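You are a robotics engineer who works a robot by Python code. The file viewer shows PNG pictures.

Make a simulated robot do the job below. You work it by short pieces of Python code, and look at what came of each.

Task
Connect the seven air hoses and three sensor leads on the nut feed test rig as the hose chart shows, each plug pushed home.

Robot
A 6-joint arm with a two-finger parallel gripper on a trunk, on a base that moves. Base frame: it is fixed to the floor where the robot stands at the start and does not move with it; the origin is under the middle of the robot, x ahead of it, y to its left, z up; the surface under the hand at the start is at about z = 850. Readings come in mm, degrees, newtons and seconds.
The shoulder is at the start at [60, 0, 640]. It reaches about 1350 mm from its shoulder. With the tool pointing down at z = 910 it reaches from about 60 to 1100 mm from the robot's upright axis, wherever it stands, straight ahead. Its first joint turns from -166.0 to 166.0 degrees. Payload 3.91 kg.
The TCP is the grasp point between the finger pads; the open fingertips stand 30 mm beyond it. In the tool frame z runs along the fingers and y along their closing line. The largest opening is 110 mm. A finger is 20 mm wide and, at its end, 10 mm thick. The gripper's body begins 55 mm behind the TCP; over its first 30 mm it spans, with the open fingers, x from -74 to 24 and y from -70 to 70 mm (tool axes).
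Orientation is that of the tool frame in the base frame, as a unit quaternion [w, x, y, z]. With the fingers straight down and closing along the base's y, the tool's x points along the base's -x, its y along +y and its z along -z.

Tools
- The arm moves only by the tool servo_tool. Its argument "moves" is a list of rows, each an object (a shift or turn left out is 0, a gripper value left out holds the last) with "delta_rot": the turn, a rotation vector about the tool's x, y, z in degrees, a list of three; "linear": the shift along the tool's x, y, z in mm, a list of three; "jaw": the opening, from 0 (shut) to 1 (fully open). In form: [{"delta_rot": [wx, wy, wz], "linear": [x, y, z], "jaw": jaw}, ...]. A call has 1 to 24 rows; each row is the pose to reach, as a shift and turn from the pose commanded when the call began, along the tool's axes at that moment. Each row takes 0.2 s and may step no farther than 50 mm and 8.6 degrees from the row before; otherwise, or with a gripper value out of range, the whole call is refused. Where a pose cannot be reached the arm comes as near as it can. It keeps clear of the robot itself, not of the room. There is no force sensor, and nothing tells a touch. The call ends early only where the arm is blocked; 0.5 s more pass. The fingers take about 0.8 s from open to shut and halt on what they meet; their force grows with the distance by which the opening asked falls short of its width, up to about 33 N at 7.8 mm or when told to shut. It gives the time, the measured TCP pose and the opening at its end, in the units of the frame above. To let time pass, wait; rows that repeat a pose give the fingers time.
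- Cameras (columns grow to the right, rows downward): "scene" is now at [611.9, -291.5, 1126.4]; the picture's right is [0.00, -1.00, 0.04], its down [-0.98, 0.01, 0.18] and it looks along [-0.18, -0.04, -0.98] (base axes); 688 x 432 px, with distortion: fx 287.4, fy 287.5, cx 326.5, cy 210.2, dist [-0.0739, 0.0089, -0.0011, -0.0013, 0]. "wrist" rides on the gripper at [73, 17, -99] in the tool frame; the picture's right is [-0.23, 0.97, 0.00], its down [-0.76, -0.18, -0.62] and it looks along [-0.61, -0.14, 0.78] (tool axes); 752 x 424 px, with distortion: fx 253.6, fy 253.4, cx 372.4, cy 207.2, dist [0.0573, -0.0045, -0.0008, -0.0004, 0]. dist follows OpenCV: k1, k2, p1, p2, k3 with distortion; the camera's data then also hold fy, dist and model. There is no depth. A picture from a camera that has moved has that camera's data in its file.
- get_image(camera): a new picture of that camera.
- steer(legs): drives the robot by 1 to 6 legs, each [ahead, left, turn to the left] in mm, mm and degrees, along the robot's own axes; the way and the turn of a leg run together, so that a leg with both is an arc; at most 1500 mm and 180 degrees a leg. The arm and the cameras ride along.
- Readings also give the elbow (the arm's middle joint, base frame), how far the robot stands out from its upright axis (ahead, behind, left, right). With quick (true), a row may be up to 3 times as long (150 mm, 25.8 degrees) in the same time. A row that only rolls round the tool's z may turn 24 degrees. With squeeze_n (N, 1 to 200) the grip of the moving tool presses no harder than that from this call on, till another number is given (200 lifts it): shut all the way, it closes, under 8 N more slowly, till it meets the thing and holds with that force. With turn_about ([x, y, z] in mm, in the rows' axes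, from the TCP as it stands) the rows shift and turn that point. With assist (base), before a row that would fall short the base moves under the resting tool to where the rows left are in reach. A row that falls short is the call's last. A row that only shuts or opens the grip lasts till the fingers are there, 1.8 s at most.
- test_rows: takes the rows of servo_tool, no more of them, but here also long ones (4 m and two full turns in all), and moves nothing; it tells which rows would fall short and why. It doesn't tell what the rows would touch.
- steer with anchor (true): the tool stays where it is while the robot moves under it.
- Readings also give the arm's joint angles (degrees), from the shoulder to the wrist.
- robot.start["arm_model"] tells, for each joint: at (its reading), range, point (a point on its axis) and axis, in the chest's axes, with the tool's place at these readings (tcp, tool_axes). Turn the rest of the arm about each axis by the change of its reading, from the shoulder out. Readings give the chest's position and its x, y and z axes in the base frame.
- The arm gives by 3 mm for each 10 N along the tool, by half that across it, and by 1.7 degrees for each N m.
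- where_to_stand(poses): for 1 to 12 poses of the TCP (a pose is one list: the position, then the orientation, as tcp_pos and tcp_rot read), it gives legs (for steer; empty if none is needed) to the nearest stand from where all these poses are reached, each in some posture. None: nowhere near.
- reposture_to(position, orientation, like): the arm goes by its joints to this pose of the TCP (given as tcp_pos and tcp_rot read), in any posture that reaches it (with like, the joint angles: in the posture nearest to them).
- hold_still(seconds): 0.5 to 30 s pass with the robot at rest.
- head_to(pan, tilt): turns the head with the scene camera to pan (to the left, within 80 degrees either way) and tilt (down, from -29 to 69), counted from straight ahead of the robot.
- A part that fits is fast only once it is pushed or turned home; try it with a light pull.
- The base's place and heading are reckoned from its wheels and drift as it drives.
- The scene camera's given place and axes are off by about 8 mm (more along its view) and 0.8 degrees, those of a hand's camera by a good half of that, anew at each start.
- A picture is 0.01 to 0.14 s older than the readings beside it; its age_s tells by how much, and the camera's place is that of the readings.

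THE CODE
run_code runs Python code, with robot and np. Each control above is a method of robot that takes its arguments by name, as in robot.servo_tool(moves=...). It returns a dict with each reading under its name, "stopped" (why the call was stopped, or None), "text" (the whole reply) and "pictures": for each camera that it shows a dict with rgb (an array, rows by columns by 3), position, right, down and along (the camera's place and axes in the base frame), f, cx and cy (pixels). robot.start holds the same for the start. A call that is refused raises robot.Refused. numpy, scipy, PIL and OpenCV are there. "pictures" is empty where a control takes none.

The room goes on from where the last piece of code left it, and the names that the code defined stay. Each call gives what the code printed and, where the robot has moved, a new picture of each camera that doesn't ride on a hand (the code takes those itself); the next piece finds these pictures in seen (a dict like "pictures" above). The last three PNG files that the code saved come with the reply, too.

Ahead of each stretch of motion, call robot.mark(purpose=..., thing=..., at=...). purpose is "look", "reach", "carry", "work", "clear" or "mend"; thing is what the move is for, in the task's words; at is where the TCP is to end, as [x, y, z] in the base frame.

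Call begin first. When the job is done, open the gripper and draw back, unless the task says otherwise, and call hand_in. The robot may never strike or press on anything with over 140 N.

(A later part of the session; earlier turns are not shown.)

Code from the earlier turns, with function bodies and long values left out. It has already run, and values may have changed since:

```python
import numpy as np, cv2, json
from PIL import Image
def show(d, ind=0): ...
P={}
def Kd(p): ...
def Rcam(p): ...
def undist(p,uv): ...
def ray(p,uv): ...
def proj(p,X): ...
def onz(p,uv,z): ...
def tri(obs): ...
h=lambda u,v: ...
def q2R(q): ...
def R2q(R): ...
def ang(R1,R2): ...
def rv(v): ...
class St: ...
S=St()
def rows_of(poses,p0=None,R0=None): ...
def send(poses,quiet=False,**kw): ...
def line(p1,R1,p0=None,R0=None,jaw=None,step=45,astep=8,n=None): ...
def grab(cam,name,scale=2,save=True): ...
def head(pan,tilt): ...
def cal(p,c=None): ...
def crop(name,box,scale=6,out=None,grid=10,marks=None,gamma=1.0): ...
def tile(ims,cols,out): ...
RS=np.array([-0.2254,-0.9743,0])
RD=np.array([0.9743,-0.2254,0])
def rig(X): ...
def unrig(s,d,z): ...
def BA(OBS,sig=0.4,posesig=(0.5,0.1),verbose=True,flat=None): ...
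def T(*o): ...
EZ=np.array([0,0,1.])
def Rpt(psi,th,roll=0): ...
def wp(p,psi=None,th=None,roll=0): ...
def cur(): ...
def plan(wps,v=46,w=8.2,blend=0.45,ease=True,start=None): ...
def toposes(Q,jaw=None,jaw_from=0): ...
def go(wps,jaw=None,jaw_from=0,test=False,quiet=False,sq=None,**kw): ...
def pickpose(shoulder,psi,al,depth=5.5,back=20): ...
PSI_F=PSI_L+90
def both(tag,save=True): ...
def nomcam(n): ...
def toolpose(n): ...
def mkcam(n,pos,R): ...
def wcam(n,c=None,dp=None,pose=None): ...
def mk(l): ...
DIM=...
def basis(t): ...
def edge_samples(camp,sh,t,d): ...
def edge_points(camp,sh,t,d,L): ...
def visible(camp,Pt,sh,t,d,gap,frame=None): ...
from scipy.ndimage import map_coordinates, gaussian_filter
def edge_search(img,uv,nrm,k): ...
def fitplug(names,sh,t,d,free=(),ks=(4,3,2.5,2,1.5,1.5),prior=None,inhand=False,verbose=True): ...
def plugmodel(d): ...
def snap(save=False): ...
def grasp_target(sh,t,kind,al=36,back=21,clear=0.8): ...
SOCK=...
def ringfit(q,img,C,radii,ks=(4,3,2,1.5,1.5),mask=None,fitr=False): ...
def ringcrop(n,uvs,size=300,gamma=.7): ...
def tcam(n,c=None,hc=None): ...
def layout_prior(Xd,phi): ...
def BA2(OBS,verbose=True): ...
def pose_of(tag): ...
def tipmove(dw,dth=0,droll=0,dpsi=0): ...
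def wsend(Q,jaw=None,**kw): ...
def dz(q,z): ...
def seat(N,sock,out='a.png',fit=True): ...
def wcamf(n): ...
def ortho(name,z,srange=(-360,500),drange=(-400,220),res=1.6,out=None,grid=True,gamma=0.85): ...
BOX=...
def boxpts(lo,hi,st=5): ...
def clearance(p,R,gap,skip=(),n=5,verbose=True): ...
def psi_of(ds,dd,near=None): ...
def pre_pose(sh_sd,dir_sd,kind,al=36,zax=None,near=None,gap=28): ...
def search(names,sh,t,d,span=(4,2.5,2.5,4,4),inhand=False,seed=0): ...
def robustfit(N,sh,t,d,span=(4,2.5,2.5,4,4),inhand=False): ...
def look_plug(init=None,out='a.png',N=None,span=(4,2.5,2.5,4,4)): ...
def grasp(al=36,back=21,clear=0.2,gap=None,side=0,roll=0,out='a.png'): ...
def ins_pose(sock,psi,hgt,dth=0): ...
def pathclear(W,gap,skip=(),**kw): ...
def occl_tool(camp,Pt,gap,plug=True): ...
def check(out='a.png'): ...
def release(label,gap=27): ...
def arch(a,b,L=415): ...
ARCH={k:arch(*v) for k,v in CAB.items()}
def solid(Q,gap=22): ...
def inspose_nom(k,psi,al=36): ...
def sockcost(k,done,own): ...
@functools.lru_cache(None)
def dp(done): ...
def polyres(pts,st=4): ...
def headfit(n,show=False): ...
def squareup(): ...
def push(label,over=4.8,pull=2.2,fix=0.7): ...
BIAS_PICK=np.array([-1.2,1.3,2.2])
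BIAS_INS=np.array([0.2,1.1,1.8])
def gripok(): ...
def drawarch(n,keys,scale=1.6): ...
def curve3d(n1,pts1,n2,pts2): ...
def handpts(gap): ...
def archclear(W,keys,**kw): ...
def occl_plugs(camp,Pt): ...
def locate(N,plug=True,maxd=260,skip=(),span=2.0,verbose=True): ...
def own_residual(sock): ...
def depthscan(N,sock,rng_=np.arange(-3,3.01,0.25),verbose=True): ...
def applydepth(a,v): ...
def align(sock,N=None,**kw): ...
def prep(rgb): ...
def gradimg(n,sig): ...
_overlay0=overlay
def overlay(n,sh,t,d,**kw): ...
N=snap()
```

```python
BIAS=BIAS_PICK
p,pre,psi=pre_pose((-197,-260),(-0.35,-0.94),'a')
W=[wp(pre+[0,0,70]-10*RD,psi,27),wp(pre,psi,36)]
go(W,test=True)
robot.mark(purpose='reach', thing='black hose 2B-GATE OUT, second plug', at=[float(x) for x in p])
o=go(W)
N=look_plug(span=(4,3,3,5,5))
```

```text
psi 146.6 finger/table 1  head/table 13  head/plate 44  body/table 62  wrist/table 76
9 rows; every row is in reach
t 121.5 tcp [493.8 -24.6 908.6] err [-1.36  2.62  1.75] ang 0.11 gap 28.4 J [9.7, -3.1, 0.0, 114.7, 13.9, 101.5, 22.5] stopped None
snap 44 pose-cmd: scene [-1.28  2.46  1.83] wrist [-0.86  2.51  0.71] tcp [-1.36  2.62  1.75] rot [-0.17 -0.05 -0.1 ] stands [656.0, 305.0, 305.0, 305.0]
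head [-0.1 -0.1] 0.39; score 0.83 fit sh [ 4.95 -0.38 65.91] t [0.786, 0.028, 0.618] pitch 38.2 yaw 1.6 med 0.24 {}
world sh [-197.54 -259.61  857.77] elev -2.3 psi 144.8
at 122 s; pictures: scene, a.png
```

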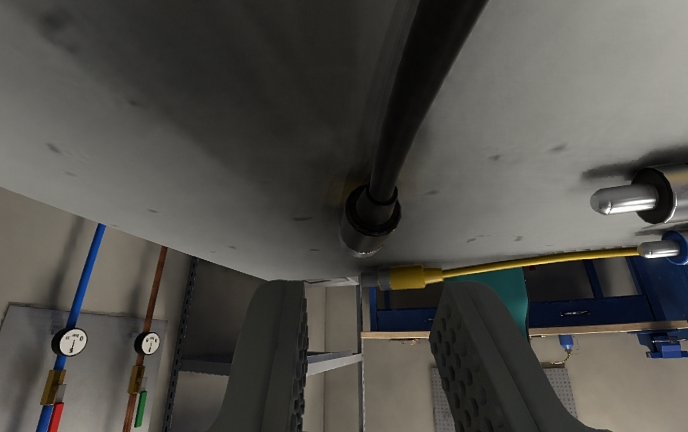

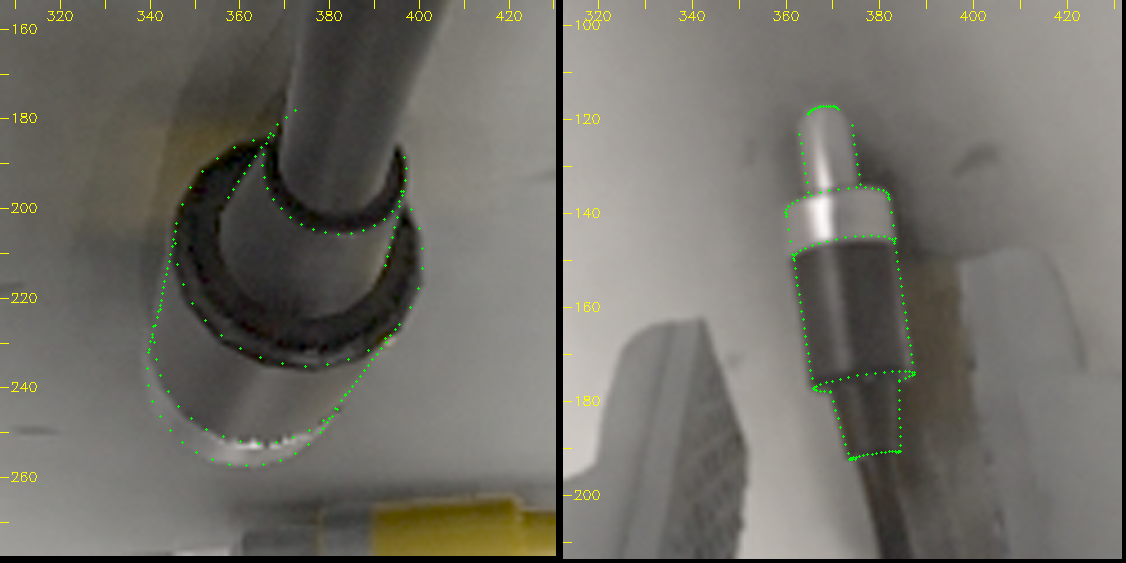

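```python
grasp(out='b.png')
if gripok():
    squareup(); BIAS=BIAS_INS; az=PSI_F+11
    ph,th=ins_pose('GOUT',az,12); clearance(dz(ph,-24),Rpt(az,th),28)
    W=[wp(S.p+[0,0,70]+25*RD+10*RS,S.psi+3,26),wp(unrig(-205,-80,1005),163,-22),wp(ph+[0,0,30]-45*RD+10*RS,az,th+2),wp(ph,az,th)]
    pathclear(W,14); archclear(W,['x1','2a']); t_=go(W,test=True)
    robot.mark(purpose='carry', thing='black hose, second plug to GATE OUT', at=[float(x) for x in ph])
    o=go(W)
    align('GOUT')
```

```text
t 123.7 tcp [484.9 -19.6 880.7] err [0.63 1.92 0.51] ang 0.31 gap 13.3 J [9.7, -3.3, 0.0, 117.8, 14.7, 98.6, 23.2] stopped None
snap 45 pose-cmd: scene [-0.01  1.71  1.92] wrist [-0.2   1.43  0.86] tcp [0.63 1.92 0.51] rot [-0.08  0.11  0.07] stands [646.0, 305.0, 305.0, 305.0]
head [-0.12  0.06] 0.52; score 0.94 fit sh [11.95 -0.54 38.62] t [0.812, -0.029, 0.582] pitch 35.6 yaw -1.6 med 0.20 {}
depth 5.8 back 22.9
finger/GATE 7  finger/sign 15  cam/LANCE 20  finger/GSW 23  finger/plug GSW 31
0:finger/table 26 | 1:finger/table 60 | 2:finger/table 76 | 3:finger/table 88 | 4:wrist/wall 86 | 5:wrist/wall 76 | 6:wrist/wall 68 | 7:wrist/wall 62 | 8:wrist/wall 59 | 9:wrist/wall 55 | 10:wrist/wall 50 | 11:wrist/wall 46 | 12:wrist/wall 39 | 13:finger/sign 22
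arch: {'x1': [147, 140, 140, 148, 126, 87, 48, 41], '2a': [142, 148, 132, 144, 136, 117, 100, 93]}
14 rows; every row is in reach
t 127.0 tcp [819.1 -26.8 954.9] err [1.47 0.91 2.79] ang 0.21 gap 13.3 J [2.0, 1.4, 0.0, 109.7, -0.5, 14.4, 0.7] stopped None
snap 46 pose-cmd: scene [-0.06  1.33  1.96] wrist [0.54 1.47 3.81] tcp [1.47 0.91 2.79] rot [ 0.05  0.02 -0.03] stands [848.0, 305.0, 305.0, 305.0]
head [0.06 0.1 ] 0.42; score 0.88 fit sh [12.02  0.75 37.93] t [0.822, 0.013, 0.569] pitch 34.7 yaw 0.7 med 0.22 {}
locate [-0.11  1.43 -0.77  0.02  0.08 -0.04] sd [0.31 0.34 0.27] s:GSW/27 s:GOUT/5 w:GIN/48 w:GSW/51 w:GOUT/144
tip-socket (s,d,z) [-2.34 -1.06 12.58] axis lean (s,d) [-0.57 -1.2 ] real-cmd [0.54 2.67 2.08]
depth scan {'GSW': (0.25, 0.7), 'GOUT': (0.75, 0.68)}
at 127 s; pictures: scene, b.png, a.png
```

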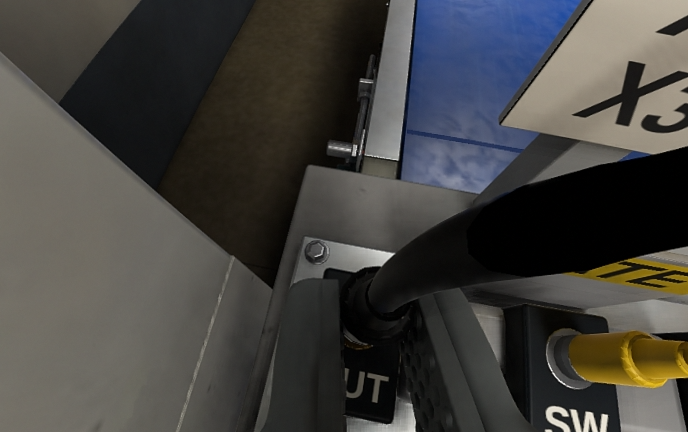

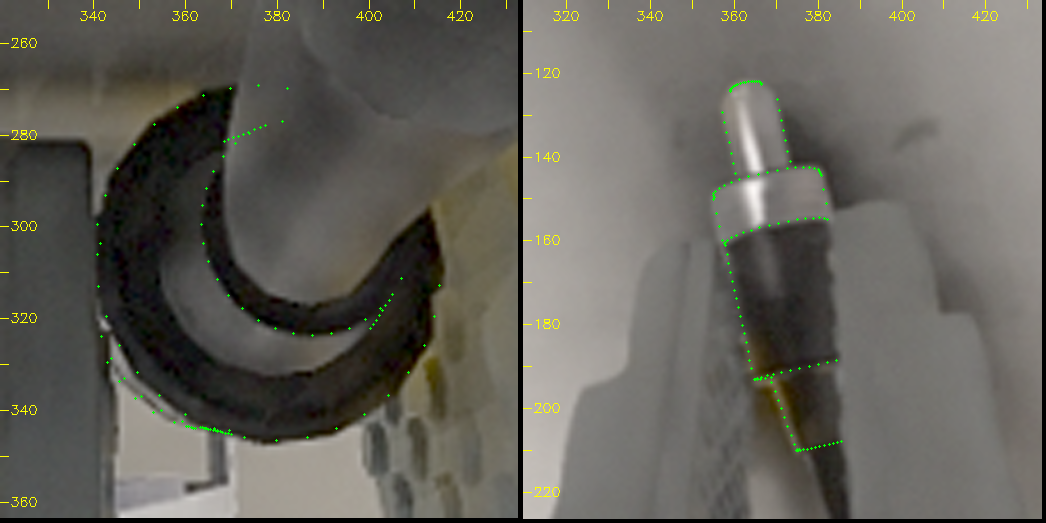

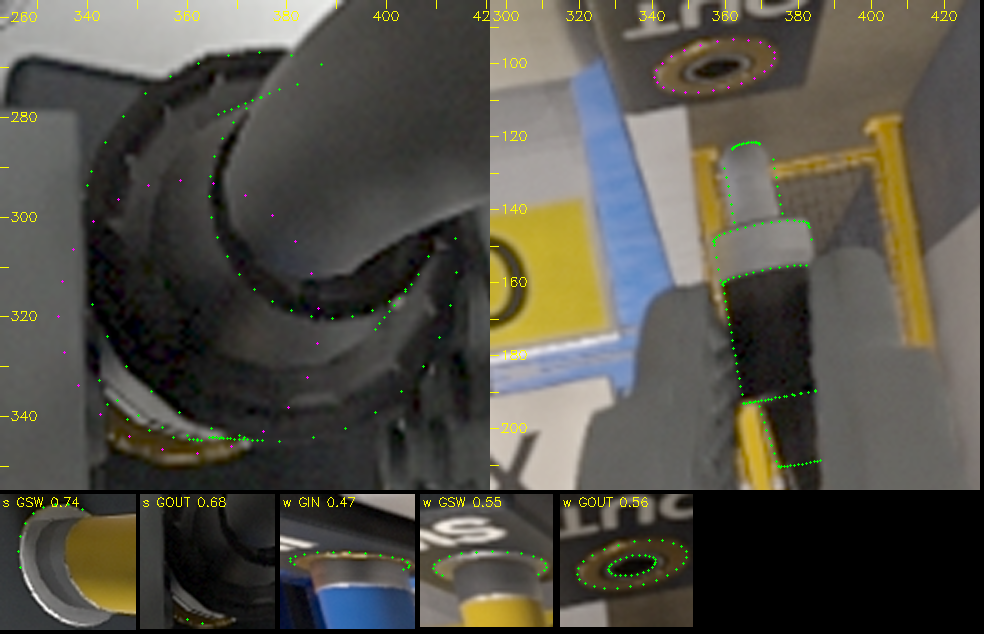

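```python
_robustfit0=robustfit
def robustfit(N,sh,t,d,span=(4,2.5,2.5,4,4),inhand=False):
    sh,t,d=_robustfit0(N,sh,t,d,span,inhand)
    if inhand:
        sh=sh.copy(); t=t.copy(); sh[1]=0.15+0.25*(sh[1]-0.15); t[1]*=0.25; t/=np.linalg.norm(t)
    return sh,t,d
S.sh[1]=0.25; S.t[1]=0.002
applydepth(0.5,S.v); print(own_residual('GOUT'))
print(push(('black','GATE OUT')))
```

```text
offset now [-1.75 -0.48 12.41]
[-0.01 -0.04  0.05]
entry: z lag 1.4; push: z lag 4.9 of 4.8; pull: z lag -1.8 of -2.2
snap 47 pose-cmd: scene [-0.48  1.63 -0.38] wrist [-0.28  1.24  1.75] tcp [0.51 2.08 0.57] rot [ 0.17  0.02 -0.08] stands [848.0, 305.0, 305.0, 305.0]
head [0.1  0.12] 0.42; fit sh [12.14  0.82 37.72] t [0.824, 0.016, 0.567] pitch 34.5 yaw 0.9 med 0.30 {}
locate [ 0.72  1.19 -1.6   0.08  0.06 -0.18] sd [0.24 0.36 0.3 ] s:GSW/50 w:LSW/13 w:LOUT/106
shoulder-face [-0.7  -0.73 -0.58] slip in hand -0.0
True
at 130 s; pictures: scene, a.png
```

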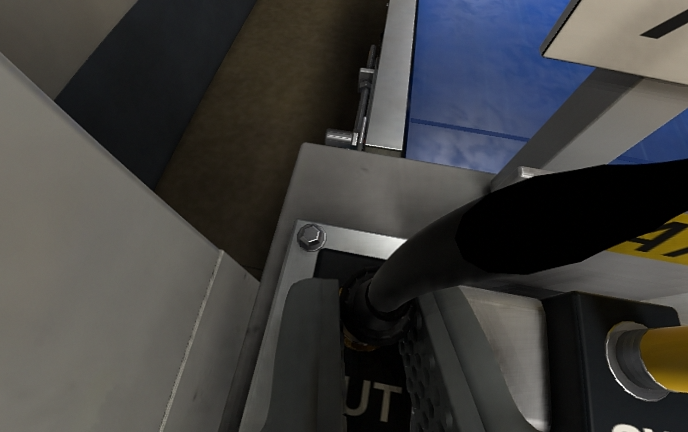

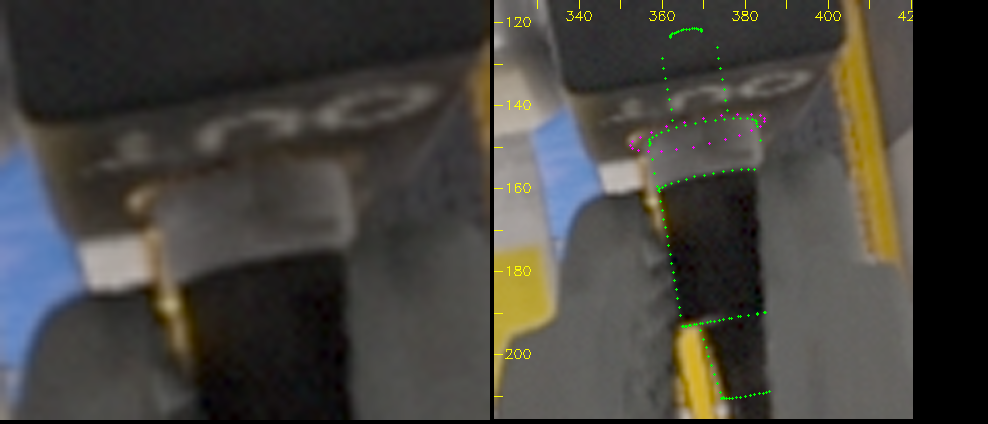

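```python
release(('black','GATE OUT'),gap=27)
robot.mark(purpose='reach', thing='yellow sensor lead X2-LANCE SW, first plug', at=[float(x) for x in unrig(262,-344,881)])
o=go([wp(S.p-135*S.R[:,2]),wp(unrig(-110,-170,1065),185,-44)],jaw=0.19,jaw_from=3)
N=snap(); headfit(N[0])
Image.fromarray(drawarch(N[1],['x1','x3','2a','2b'])[:520]).save('a.png')
```

```text
t 133.1 tcp [ 524.7 -103.8 1067.3] err [-1.06  3.21  2.3 ] ang 0.39 gap 21.3 J [20.1, -24.8, 0.0, 117.7, 23.4, 48.1, -34.5] stopped None
snap 48 pose-cmd: scene [-0.8   1.6   2.08] wrist [-1.19  2.75  4.7 ] tcp [-1.06  3.21  2.3 ] rot [ 0.23 -0.25 -0.16] stands [560.0, 305.0, 305.0, 305.0]
head [0.   0.16] 0.56;
at 133 s; pictures: scene, a.png
```

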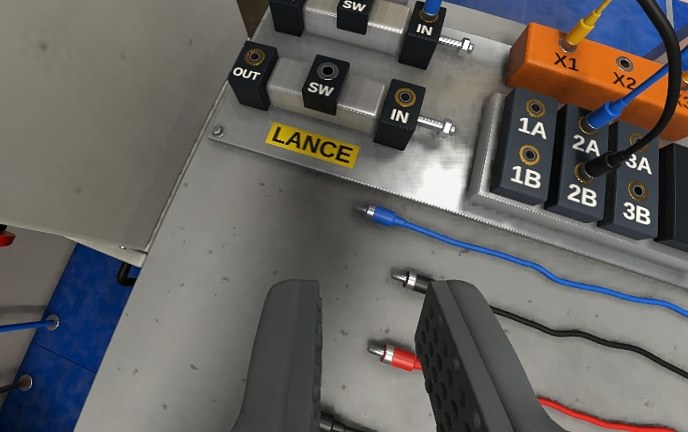

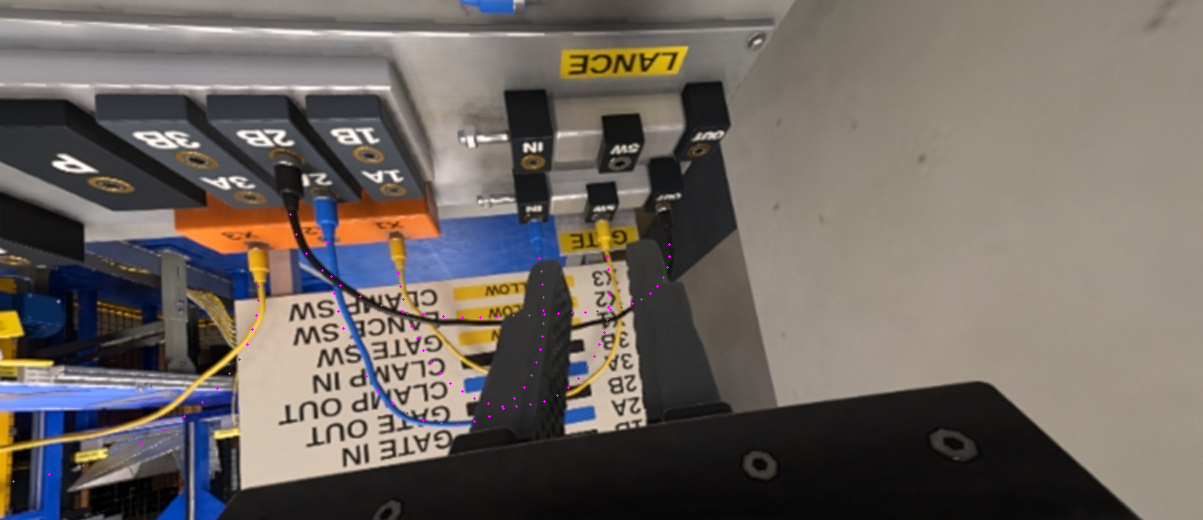

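```python
BIAS=BIAS_PICK
p,pre,psi=pre_pose((288.5,-344),(1,0),'y',gap=21)
W=[wp(unrig(120,-290,1030),224,0),wp(pre+[0,0,50]-25*RS,psi-4,31),wp(pre,psi,36)]
go(W,test=True)
o=go(W)
N=look_plug()
```

```text
psi 257.0 finger/table 1  head/table 13  body/table 62  wrist/table 76  cam/table 154
15 rows; every row is in reach
t 136.6 tcp [ 277.5 -413.5  909.5] err [0.09 1.49 2.65] ang 0.23 gap 21.3 J [50.5, -18.9, 0.0, 128.4, -36.2, 52.7, -109.5] stopped None
snap 49 pose-cmd: scene [-0.41  0.92  3.33] wrist [0.57 2.49 2.83] tcp [0.09 1.49 2.65] rot [ 0.06  0.15 -0.13] stands [379.0, 305.0, 305.0, 442.0]
head [-0.14  0.56] 0.49; score 1.06 fit sh [ 2.42 -1.28 66.85] t [0.818, -0.004, 0.575] pitch 35.1 yaw -0.2 med 0.31 {}
world sh [ 285.65 -341.82  857.1 ] elev 0.8 psi 257.1
at 137 s; pictures: scene, a.png
```

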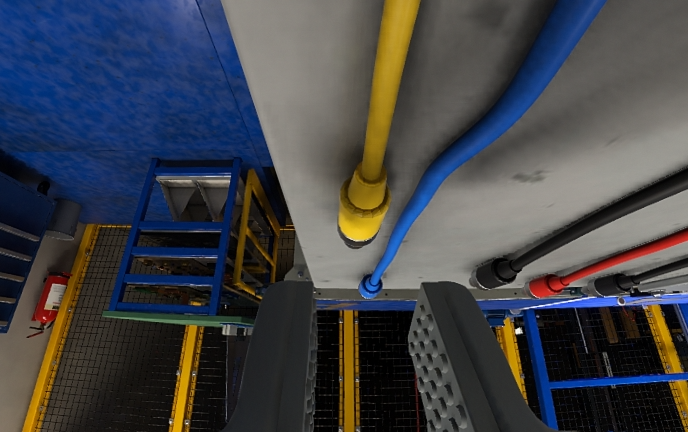

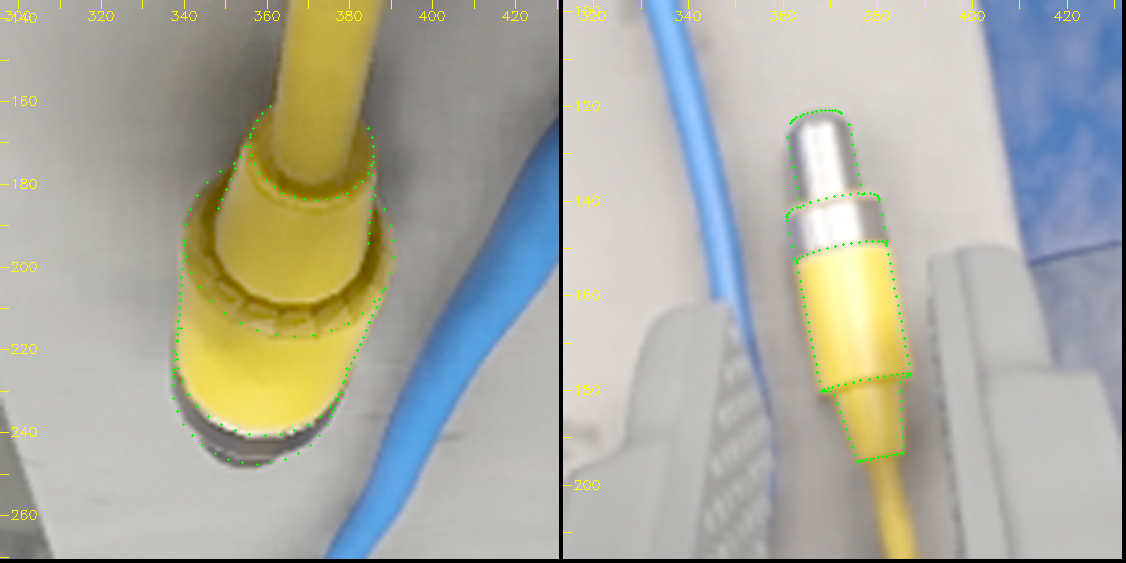

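```python
def grasp_slide(path,al=36,clear=0.5,out='b.png'):
    sh,t=S.fit; shw=S.p+S.R@sh; tw=S.R@t; psi=np.degrees(np.arctan2(tw[1],tw[0])); psi=S.psi+(psi-S.psi+180)%360-180
    e=Rpt(psi,0)[:,0]; R=Rpt(psi,al); rb=DIM[S.kind]['rb']; Q=[]
    for back,side,up in path: Q.append(wp(shw-back*e+(up+clear-rb)*EZ-R@np.array([-10,0,30.])+side*R[:,1],psi,al))
    poses=[(q[:3],R,None) for q in Q]; poses+=[poses[-1],(Q[-1][:3],R,0.0)]
    o=send(poses); S.psi,S.th,S.roll=Q[-1][3:]
    N=snap(); headfit(N[0]); s0=S.R.T@(shw-S.p); t0=S.R.T@tw; s0[1]=0; t0[1]=0
    S.sh,S.t,_=robustfit(N,s0,t0,DIM[S.kind],(2.5,1.5,0.6,4,1),inhand=True)
    print('depth %.1f back %.1f'%(np.cross(S.t,S.sh-[-10,0,30])[1],(S.sh-[-10,0,30])@S.t))
    tile([overlay(n,S.sh,S.t,DIM[S.kind],size=520,pad=18,inhand=True) for n in N],2,out); S.N=N
grasp_slide([(40,4,19),(44,6.5,9),(44,6.5,2),(44,6.3,0),(42,3,0),(33,2.5,0),(25,2.5,0),(21,2.5,0)])
```

```text
t 139.1 tcp [ 273.  -423.9  880.7] err [-0.68  1.23  2.37] ang 0.40 gap 12.3 J [52.1, -17.4, 0.0, 130.5, -37.3, 48.7, -108.9] stopped None
snap 50 pose-cmd: scene [-0.68  0.41  2.68] wrist [-1.49  1.41  1.52] tcp [-0.68  1.23  2.37] rot [0.12 0.21 0.19] stands [374.0, 305.0, 305.0, 452.0]
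head [-0.2   0.66] 0.47; score 0.95 fit sh [10.03  0.54 36.46] t [0.818, 0.017, 0.575] pitch 35.1 yaw 1.0 med 0.23 {}
depth 6.2 back 20.1
at 139 s; pictures: scene, b.png
```

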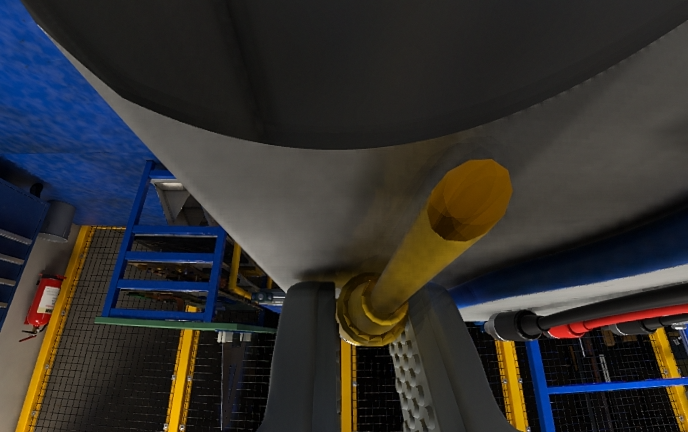

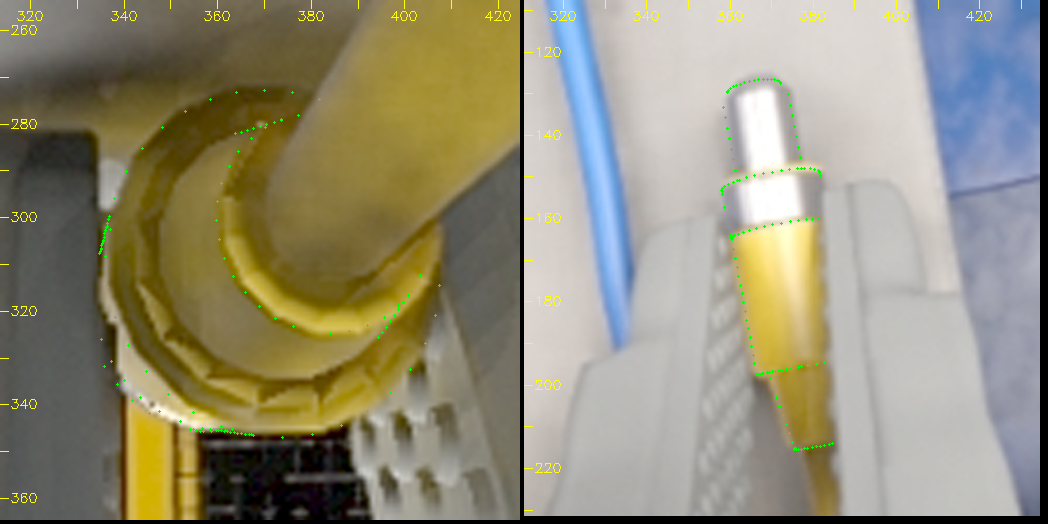

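```python
squareup(); BIAS=BIAS_INS; az=PSI_F+22
ph,th=ins_pose('LSW',az,12); clearance(dz(ph,-24),Rpt(az,th),27)
W=[wp(S.p+[0,0,70]-20*RS+15*RD,S.psi-3,30),wp(unrig(140,-190,1010),228,0),wp(unrig(-20,-85,1025),203,-34),wp(ph+[0,0,58]-15*RD+10*RS,az,th+1),wp(ph,az,th)]
archclear(W,['2b','2a']); t_=go(W,test=True)
robot.mark(purpose='carry', thing='yellow sensor lead, first plug to LANCE SW', at=[float(x) for x in ph])
o=go(W)
align('LSW')
```

```text
finger/LSW 4  finger/LANCE 10  finger/plate 50  cam/table 53  body/LANCE 54
arch: {'2b': [288, 238, 185, 144, 116, 89, 73, 64, 50, 50], '2a': [330, 278, 208, 164, 128, 101, 94, 102, 95, 95]}
17 rows; every row is in reach
t 143.1 tcp [704.6 -78.6 955.9] err [-0.82  0.65  1.44] ang 0.21 gap 12.2 J [12.2, -8.2, 0.0, 119.6, 49.1, 23.0, -59.3] stopped None
snap 51 pose-cmd: scene [-1.01  1.34  1.23] wrist [0.17 2.68 3.14] tcp [-0.82  0.65  1.44] rot [-0.03 -0.06  0.01] stands [737.0, 305.0, 305.0, 305.0]
head [0.04 0.18] 0.44; score 0.97 fit sh [10.81  0.63 36.3 ] t [0.823, 0.017, 0.568] pitch 34.6 yaw 0.9 med 0.23 {}
locate [ 0.7   1.23 -0.85  0.03 -0.   -0.15] sd [0.27 0.31 0.23] s:LSW/8 s:LOUT/144 s:GIN/48 s:GSW/50 s:GOUT/48 w:LIN/144 w:LSW/144 w:LOUT/144 w:GIN/48 w:GSW/51
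tip-socket (s,d,z) [-1.63 -1.12 10.77] axis lean (s,d) [-0.04 -0.53] real-cmd [0.15 2.79 1.08]
depth scan {'LSW': (0.25, 0.65), 'LOUT': (0.0, 0.67), 'GIN': (-0.75, 0.68), 'GSW': (-0.25, 0.67), 'GOUT': (0.25, 0.62)}
at 143 s; pictures: scene, a.png
```

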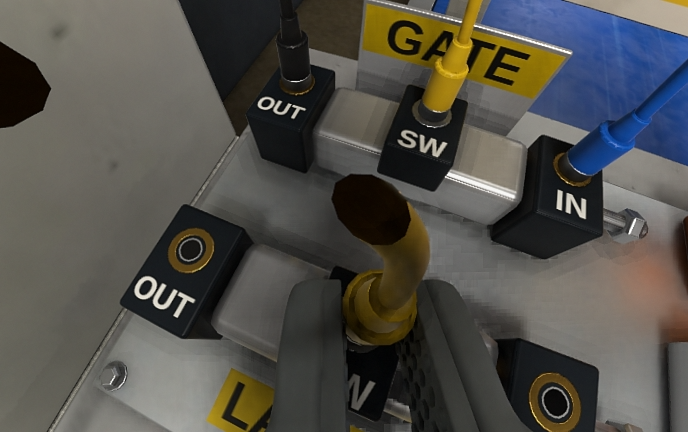

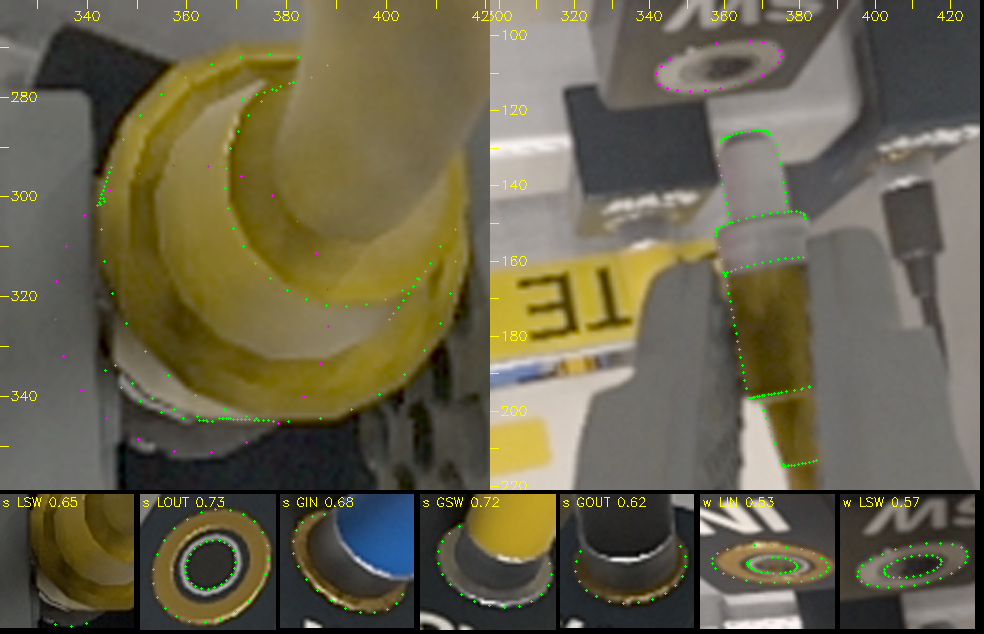

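```python
print(push(('yellow','LANCE SW')))
```

```text
entry: z lag 2.0; push: z lag 3.1 of 4.8; pull: z lag -2.9 of -2.2
snap 52 pose-cmd: scene [-0.59  1.39 -1.79] wrist [ 0.08  1.33 -0.88] tcp [-1.22 -0.12 -1.6 ] rot [0.05 0.53 0.02] stands [737.0, 305.0, 305.0, 305.0]
head [0.04 0.18] 0.48; fit sh [10.92  0.83 36.22] t [0.826, 0.024, 0.563] pitch 34.2 yaw 1.3 med 0.24 {}
locate [ 1.17  1.65 -0.41  0.1   0.03  0.01] sd [0.24 0.33 0.27] s:LIN/63 s:LOUT/144 s:GIN/48 s:GSW/51 s:GOUT/48 w:LIN/144
shoulder-face [-0.4  -0.56 -0.76] slip in hand 0.1
True
at 146 s; pictures: scene, a.png
```

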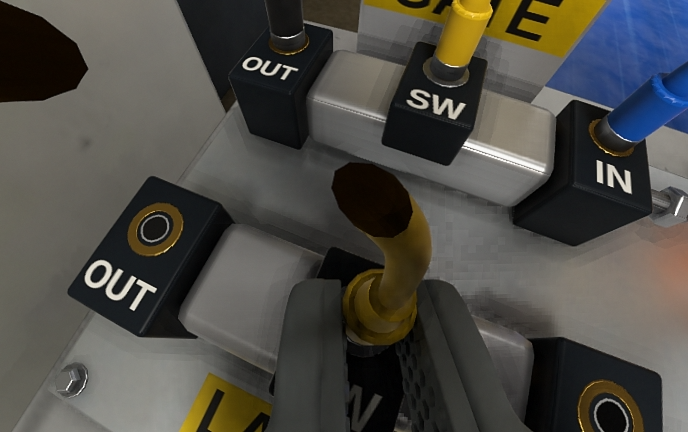

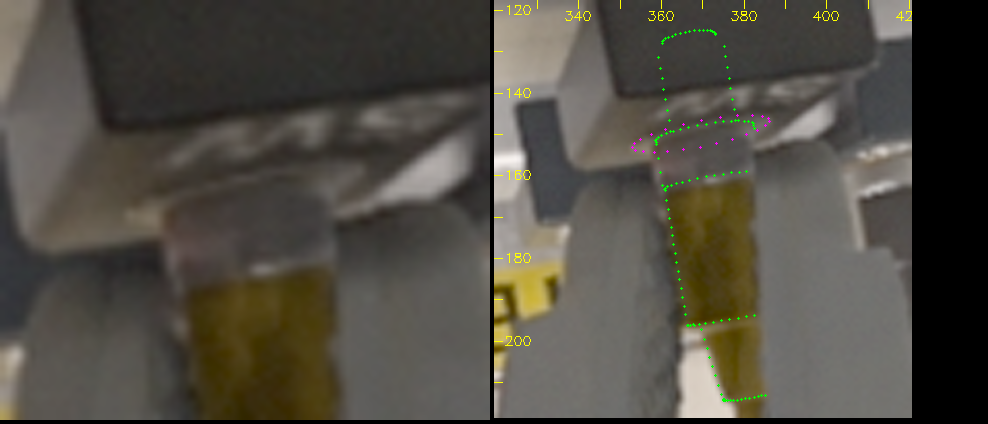

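```python
release(('yellow','LANCE SW'),gap=26)
robot.mark(purpose='reach', thing='yellow sensor lead X2-LANCE SW, second plug', at=[float(x) for x in unrig(-190,-300,881)])
o=go([wp(S.p-120*S.R[:,2]+15*RS),wp(unrig(-135,-190,1060),180,-30),wp(unrig(-175,-300,1040),168,-2)])
N=snap(); headfit(N[0])
ortho(N[0],857,(-320,-40),(-400,-180),3.5,out='a.png');
```

```text
t 149.7 tcp [ 413.1  -12.3 1042.4] err [-0.66  2.08  2.4 ] ang 0.24 gap 26.0 J [1.9, -24.4, 0.0, 114.1, -0.4, 88.1, 10.1] stopped None
snap 53 pose-cmd: scene [-1.37  1.51  2.1 ] wrist [-0.88  2.02  2.81] tcp [-0.66  2.08  2.4 ] rot [-0.07 -0.34 -0.01] stands [523.0, 305.0, 305.0, 305.0]
head [-0.14  0.08] 0.60;
at 150 s; pictures: scene, a.png
```

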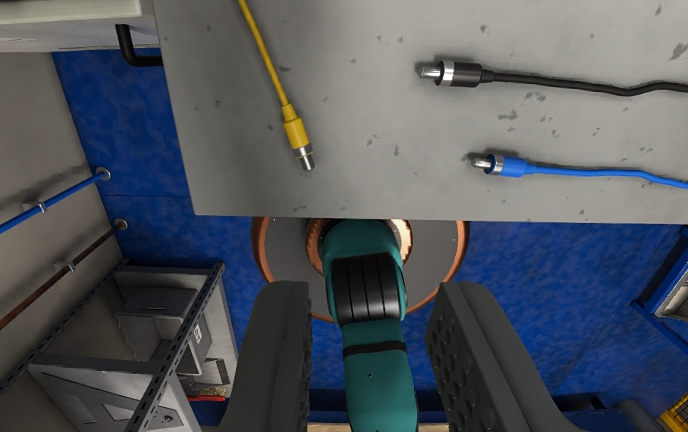

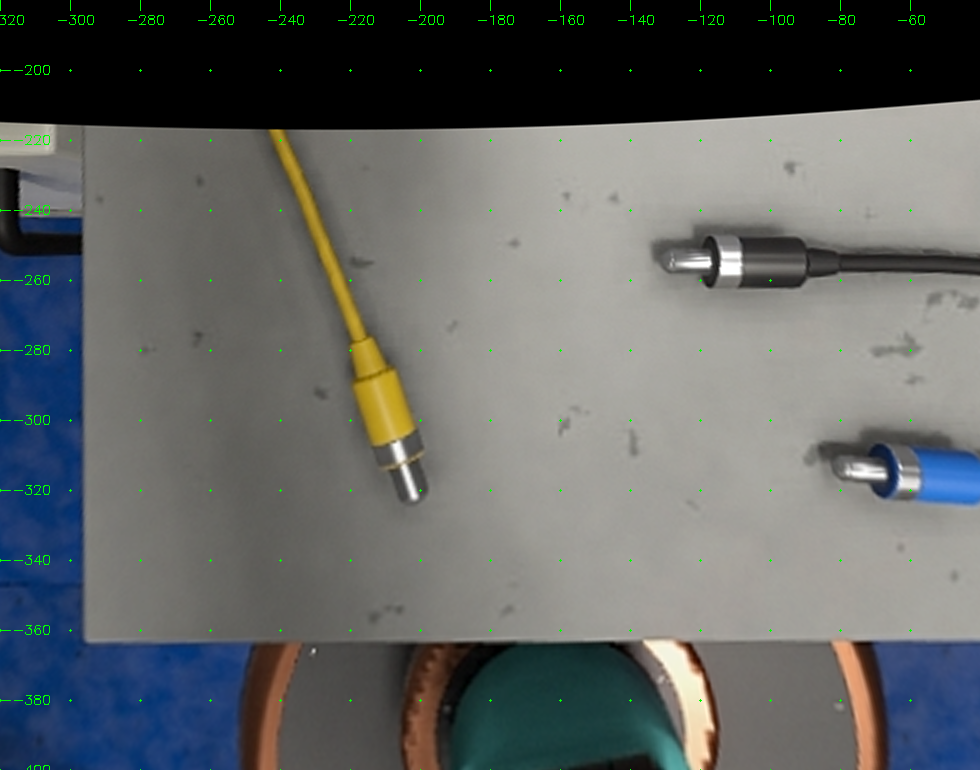

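```python
tile([crop('s43',(95,170,185,260),4),crop('s22',(125,300,215,390),4),crop('s48',(105,210,195,300),4),crop('s38',(35,250,125,340),4),crop('s53',(100,0,190,90),4),crop('s32',(130,270,220,360),4)],3,'a.png')
def T2(*o):
    Xp,e=tri([(wcamf(n),np.array([u,v],float)) for n,u,v in o]); return rig(Xp),np.array(e)
print('far bottom corner',T2(('s46',232,256),('s47',220,250),('s27',188,90),('s25',139,282)))
```

```text
far bottom corner (array([-367.12,  160.02,  756.46]), array([0.6 , 0.16, 0.22, 0.39]))
at 150 s; pictures: a.png
```

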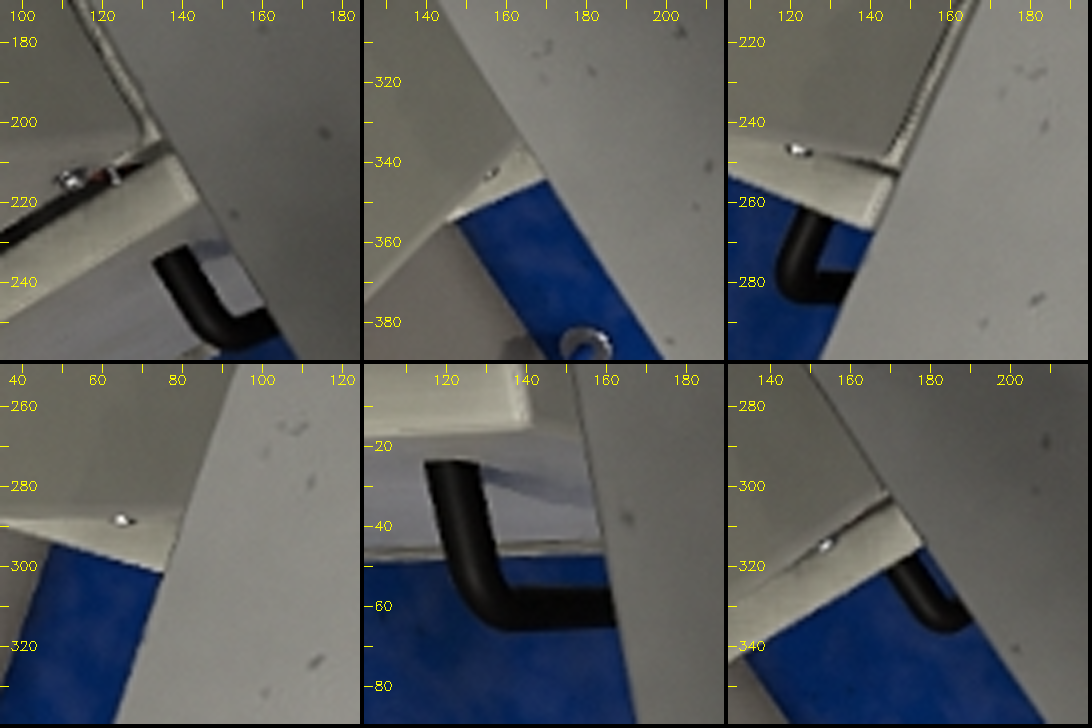

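```python
print('bolt',T2(('s43',112.5,215),('s22',156,343),('s48',122,247),('s38',65.5,288.5),('s32',154,315)))
BOX['wall']=(-700,-352,-260,165,2000); BIAS=BIAS_PICK
p,pre,psi=pre_pose((-205.5,-311),(0.29,-0.96),'y')
W=[wp(pre+[0,0,55]-5*RD,psi-3,27),wp(pre,psi,36)]
t_=go(W,test=True)
robot.mark(purpose='reach', thing='yellow sensor lead X2-LANCE SW, second plug', at=[float(x) for x in p])
o=go(W)
N=look_plug(span=(4,3,3,5,5))
```

```text
bolt (array([-380.41, -191.79,  780.07]), array([0.31, 0.27, 1.21, 1.87, 0.9 ]))
psi 183.8 finger/table 1  head/table 13  wrist/wall 31  head/wall 58  body/table 62
6 rows; every row is in reach
t 151.7 tcp [454.4  20.1 909.4] err [-0.09  0.71  2.55] ang 0.25 gap 26.0 J [-3.1, -5.8, 0.0, 117.3, -0.4, 104.4, -0.5] stopped None
snap 54 pose-cmd: scene [-1.35  0.85  2.49] wrist [-0.61  0.98  1.49] tcp [-0.09  0.71  2.55] rot [-0.03 -0.04 -0.08] stands [631.0, 305.0, 305.0, 305.0]
head [-0.1   0.06] 0.49; score 1.03 fit sh [ 4.26 -0.71 69.35] t [0.772, -0.054, 0.634] pitch 39.4 yaw -3.1 med 0.44 {}
world sh [-204.33 -310.89  855.39] elev -3.4 psi 186.8
at 152 s; pictures: scene, a.png
```

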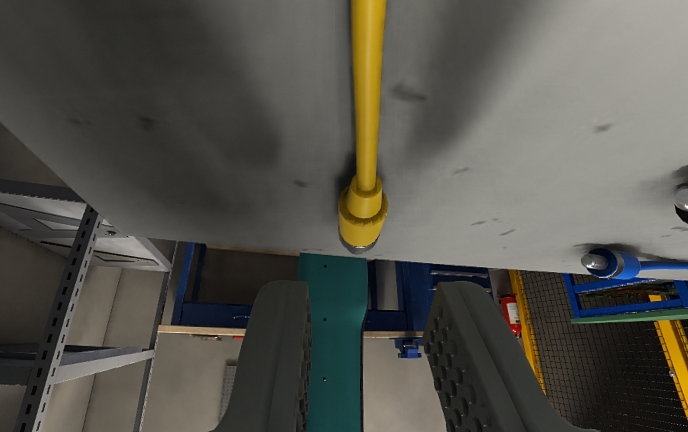

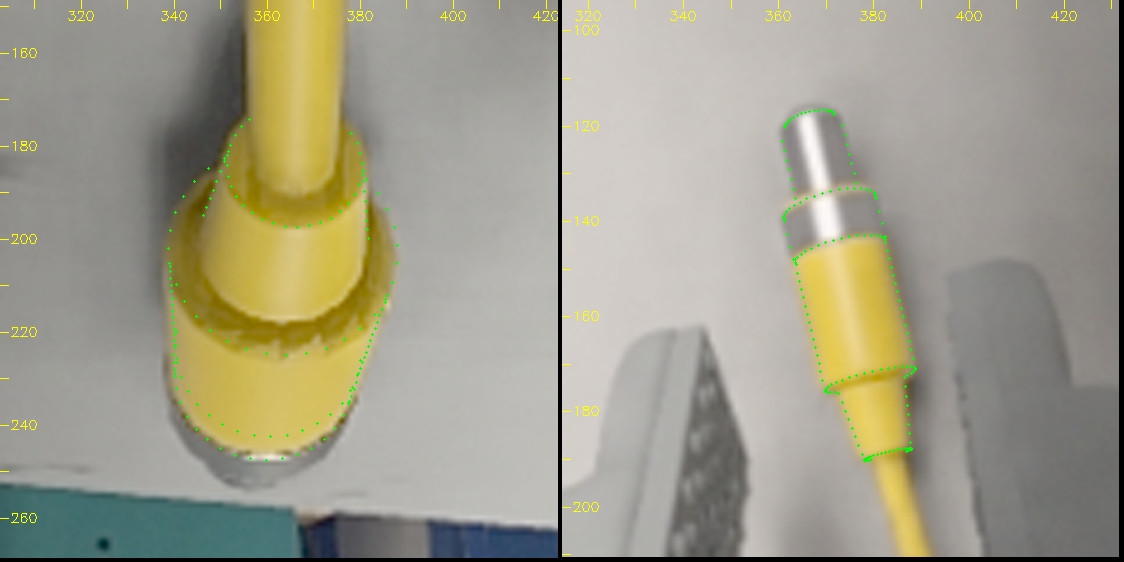

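```python
t0,R0=pose_of(N[0][1:]); tw=Rpt(186,0)[:,0]
sh,t,_=fitplug(N,R0.T@(unrig(-204.4,-310.9,857.1)-t0),R0.T@tw,DIM['y'],ks=(1.5,1.5,1)); print(rig(t0+R0@sh),np.degrees(np.arcsin((R0@t)[2])))
S.fit=(sh,t); tile([overlay(n,sh,t,DIM['y'],size=400,pad=12) for n in N],2,'a.png')
if 856<(t0+R0@sh)[2]<858.2: grasp(out='b.png',clear=0.4)
```

```text
fit sh [ 5.36 -0.43 68.14] t [0.8, -0.047, 0.598] pitch 36.8 yaw -2.7 med 0.23 {}
[-204.55 -311.14  857.02] -0.794368398611566
t 153.3 tcp [440.7  20.9 881.3] err [0.12 1.43 2.19] ang 0.24 gap 11.9 J [-3.9, -6.3, 0.0, 120.7, -1.7, 101.2, -2.5] stopped None
snap 55 pose-cmd: scene [-0.77  0.7   3.06] wrist [-0.48  1.58  2.22] tcp [0.12 1.43 2.19] rot [ 0.02 -0.33  0.21] stands [617.0, 305.0, 305.0, 305.0]
head [-0.2   0.24] 0.54; score 0.95 fit sh [10.36 -0.31 39.02] t [0.797, -0.013, 0.603] pitch 37.1 yaw -0.8 med 0.33 {}
depth 5.1 back 21.7
at 153 s; pictures: scene, a.png, b.png
```

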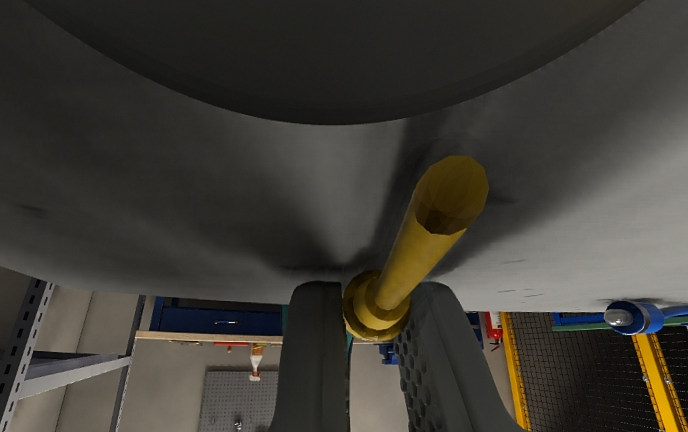

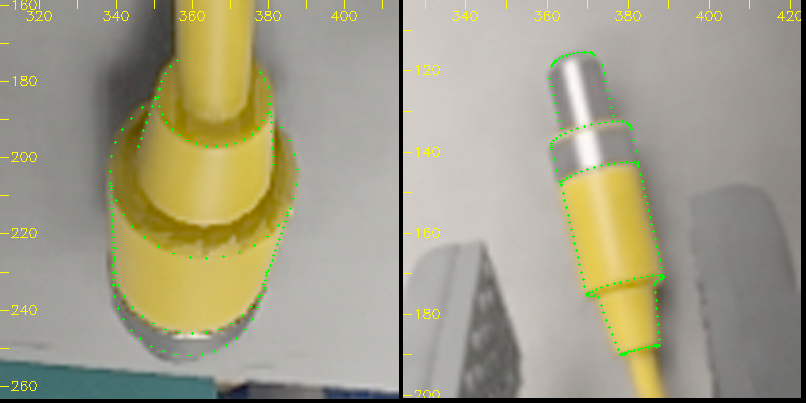

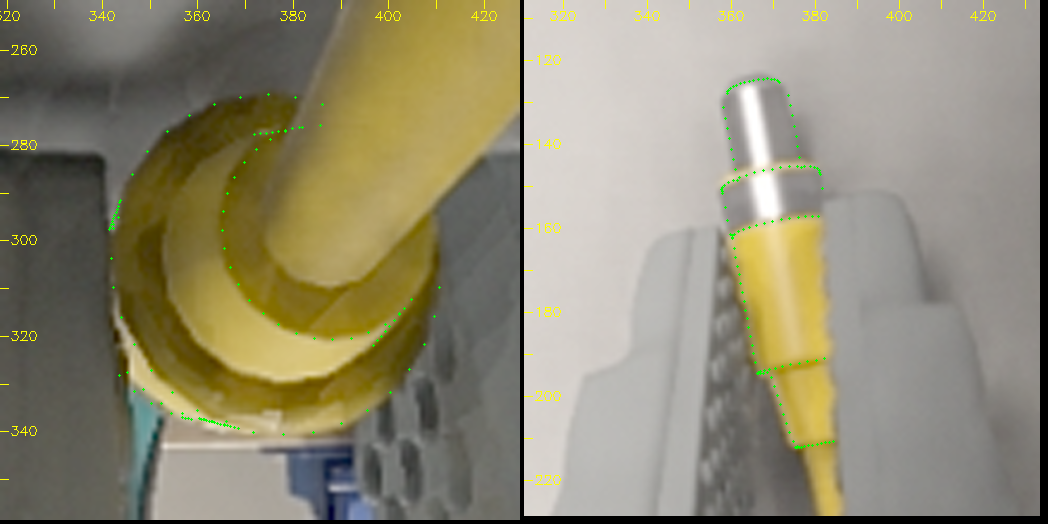

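```python
squareup(); BIAS=BIAS_INS
for a_ in (18,24,30):
    ph,th=ins_pose('X2',PSI_F+a_,12); print(a_,{k:int(min(solid((ARCH[k]-ph-BIAS-[0,0,b_])@Rpt(PSI_F+a_,th),14).min() for b_ in range(-24,110,10))) for k in ['x1','x3','2a','2b']},end=' '); clearance(dz(ph,-24),Rpt(PSI_F+a_,th),26)
az=PSI_F+24; ph,th=ins_pose('X2',az,12)
W=[wp(S.p+[0,0,85]+30*RD+10*RS,S.psi,24),wp(unrig(-50,-190,1050),az,-18),wp(unrig(112,-15,1090),az,-48),wp(ph+[0,0,112],az,th),wp(ph,az,th)]
pathclear(W,14); archclear(W,['x1','x3','2a','2b']); t_=go(W,test=True)
print([int(np.linalg.norm(q[:3]+Rpt(*q[3:])@(S.sh-36.5*S.t)-SOCK['LSW']-[0,0,37])) for q in plan(W)])
```

```text
18 {'x1': 35, 'x3': 22, '2a': 5, '2b': 24} finger/X 6  cam/Pblk 9  cam/valves 11  body/plug 2A+ 13  finger/plug X3 20
24 {'x1': 39, 'x3': 18, '2a': 13, '2b': 34} finger/X 6  cam/Pblk 9  cam/valves 14  finger/plug X3 17  finger/plug X3+ 20
30 {'x1': 42, 'x3': 11, '2a': 19, '2b': 43} finger/X 6  cam/Pblk 9  finger/plug X3 14  cam/valves 17  finger/plug X3+ 17
0:finger/table 25 | 1:wrist/wall 48 | 2:wrist/wall 81 | 3:finger/table 112 | 4:finger/table 130 | 5:finger/table 145 | 6:finger/table 160 | 7:finger/valves 166 | 8:finger/plug 2B+ 153 | 9:finger/plug 2B+ 136 | 10:finger/plug 2B+ 126 | 11:finger/plug 2B+ 124 | 12:finger/plug 2B+ 126 | 13:head/chart 90 | 14:head/chart 53 | 15:head/chart 36 | 16:head/chart 35 | 17:finger/plug X3+ 26
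arch: {'x1': [206, 203, 210, 229, 212, 183, 131, 69, 43, 42], 'x3': [430, 409, 373, 323, 256, 189, 106, 52, 19, 20], '2a': [222, 215, 195, 182, 142, 98, 55, 47, 17, 14], '2b': [183, 166, 176, 162, 127, 93, 87, 95, 46, 39]}
18 rows; every row is in reach
[294, 270, 253, 241, 236, 235, 237, 242, 251, 264, 282, 301, 315, 317, 315, 306, 297, 295]
at 153 s; pictures: scene
```

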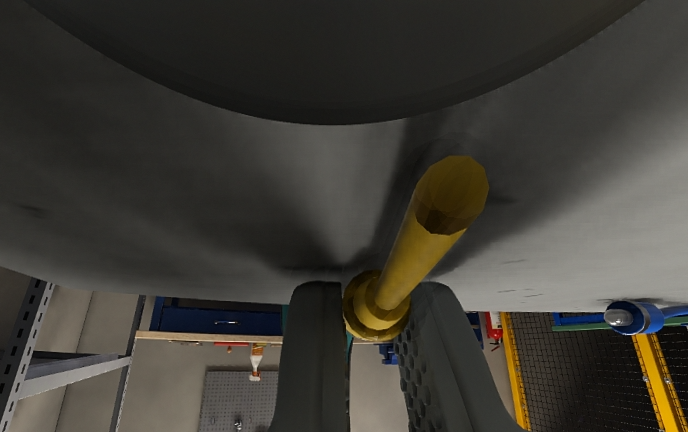

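```python
robot.mark(purpose='carry', thing='yellow sensor lead, second plug to X2', at=[float(x) for x in ph])
o=go(W,v=42)
align('X2')
Image.fromarray(drawarch(S.N[1],[],1.5)[:470]).save('b.png')
```

```text
t 157.9 tcp [ 754.1 -370.1  953.4] err [-0.65  0.08  1.5 ] ang 0.18 gap 11.9 J [37.0, 8.5, 0.0, 101.0, 56.6, 45.2, -80.8] stopped None
snap 56 pose-cmd: scene [-0.99  0.09  0.72] wrist [0.12 1.   1.27] tcp [-0.65  0.08  1.5 ] rot [0.05 0.16 0.11] stands [786.0, 305.0, 305.0, 470.0]
head [0.04 0.2 ] 0.54; score 0.97 fit sh [10.95  0.06 38.18] t [0.811, -0.004, 0.585] pitch 35.8 yaw -0.2 med 0.40 {}
locate [ 0.02 -0.46  0.02 -0.03 -0.1  -0.03] sd [0.3  0.25 0.2 ] s:1A/57 s:X1/49 s:X3/15 w:X1/51 w:X2/144 w:X3/51
tip-socket (s,d,z) [ 1.68 -1.69 11.4 ] axis lean (s,d) [ 0.58 -1.24] real-cmd [-0.49 -0.07  1.18]
depth scan {'1A': (0.25, 0.62), 'X1': (0.25, 0.69), 'X2': (1.0, 0.27), 'X3': (-0.25, 0.6)}
at 158 s; pictures: scene, a.png, b.png
```

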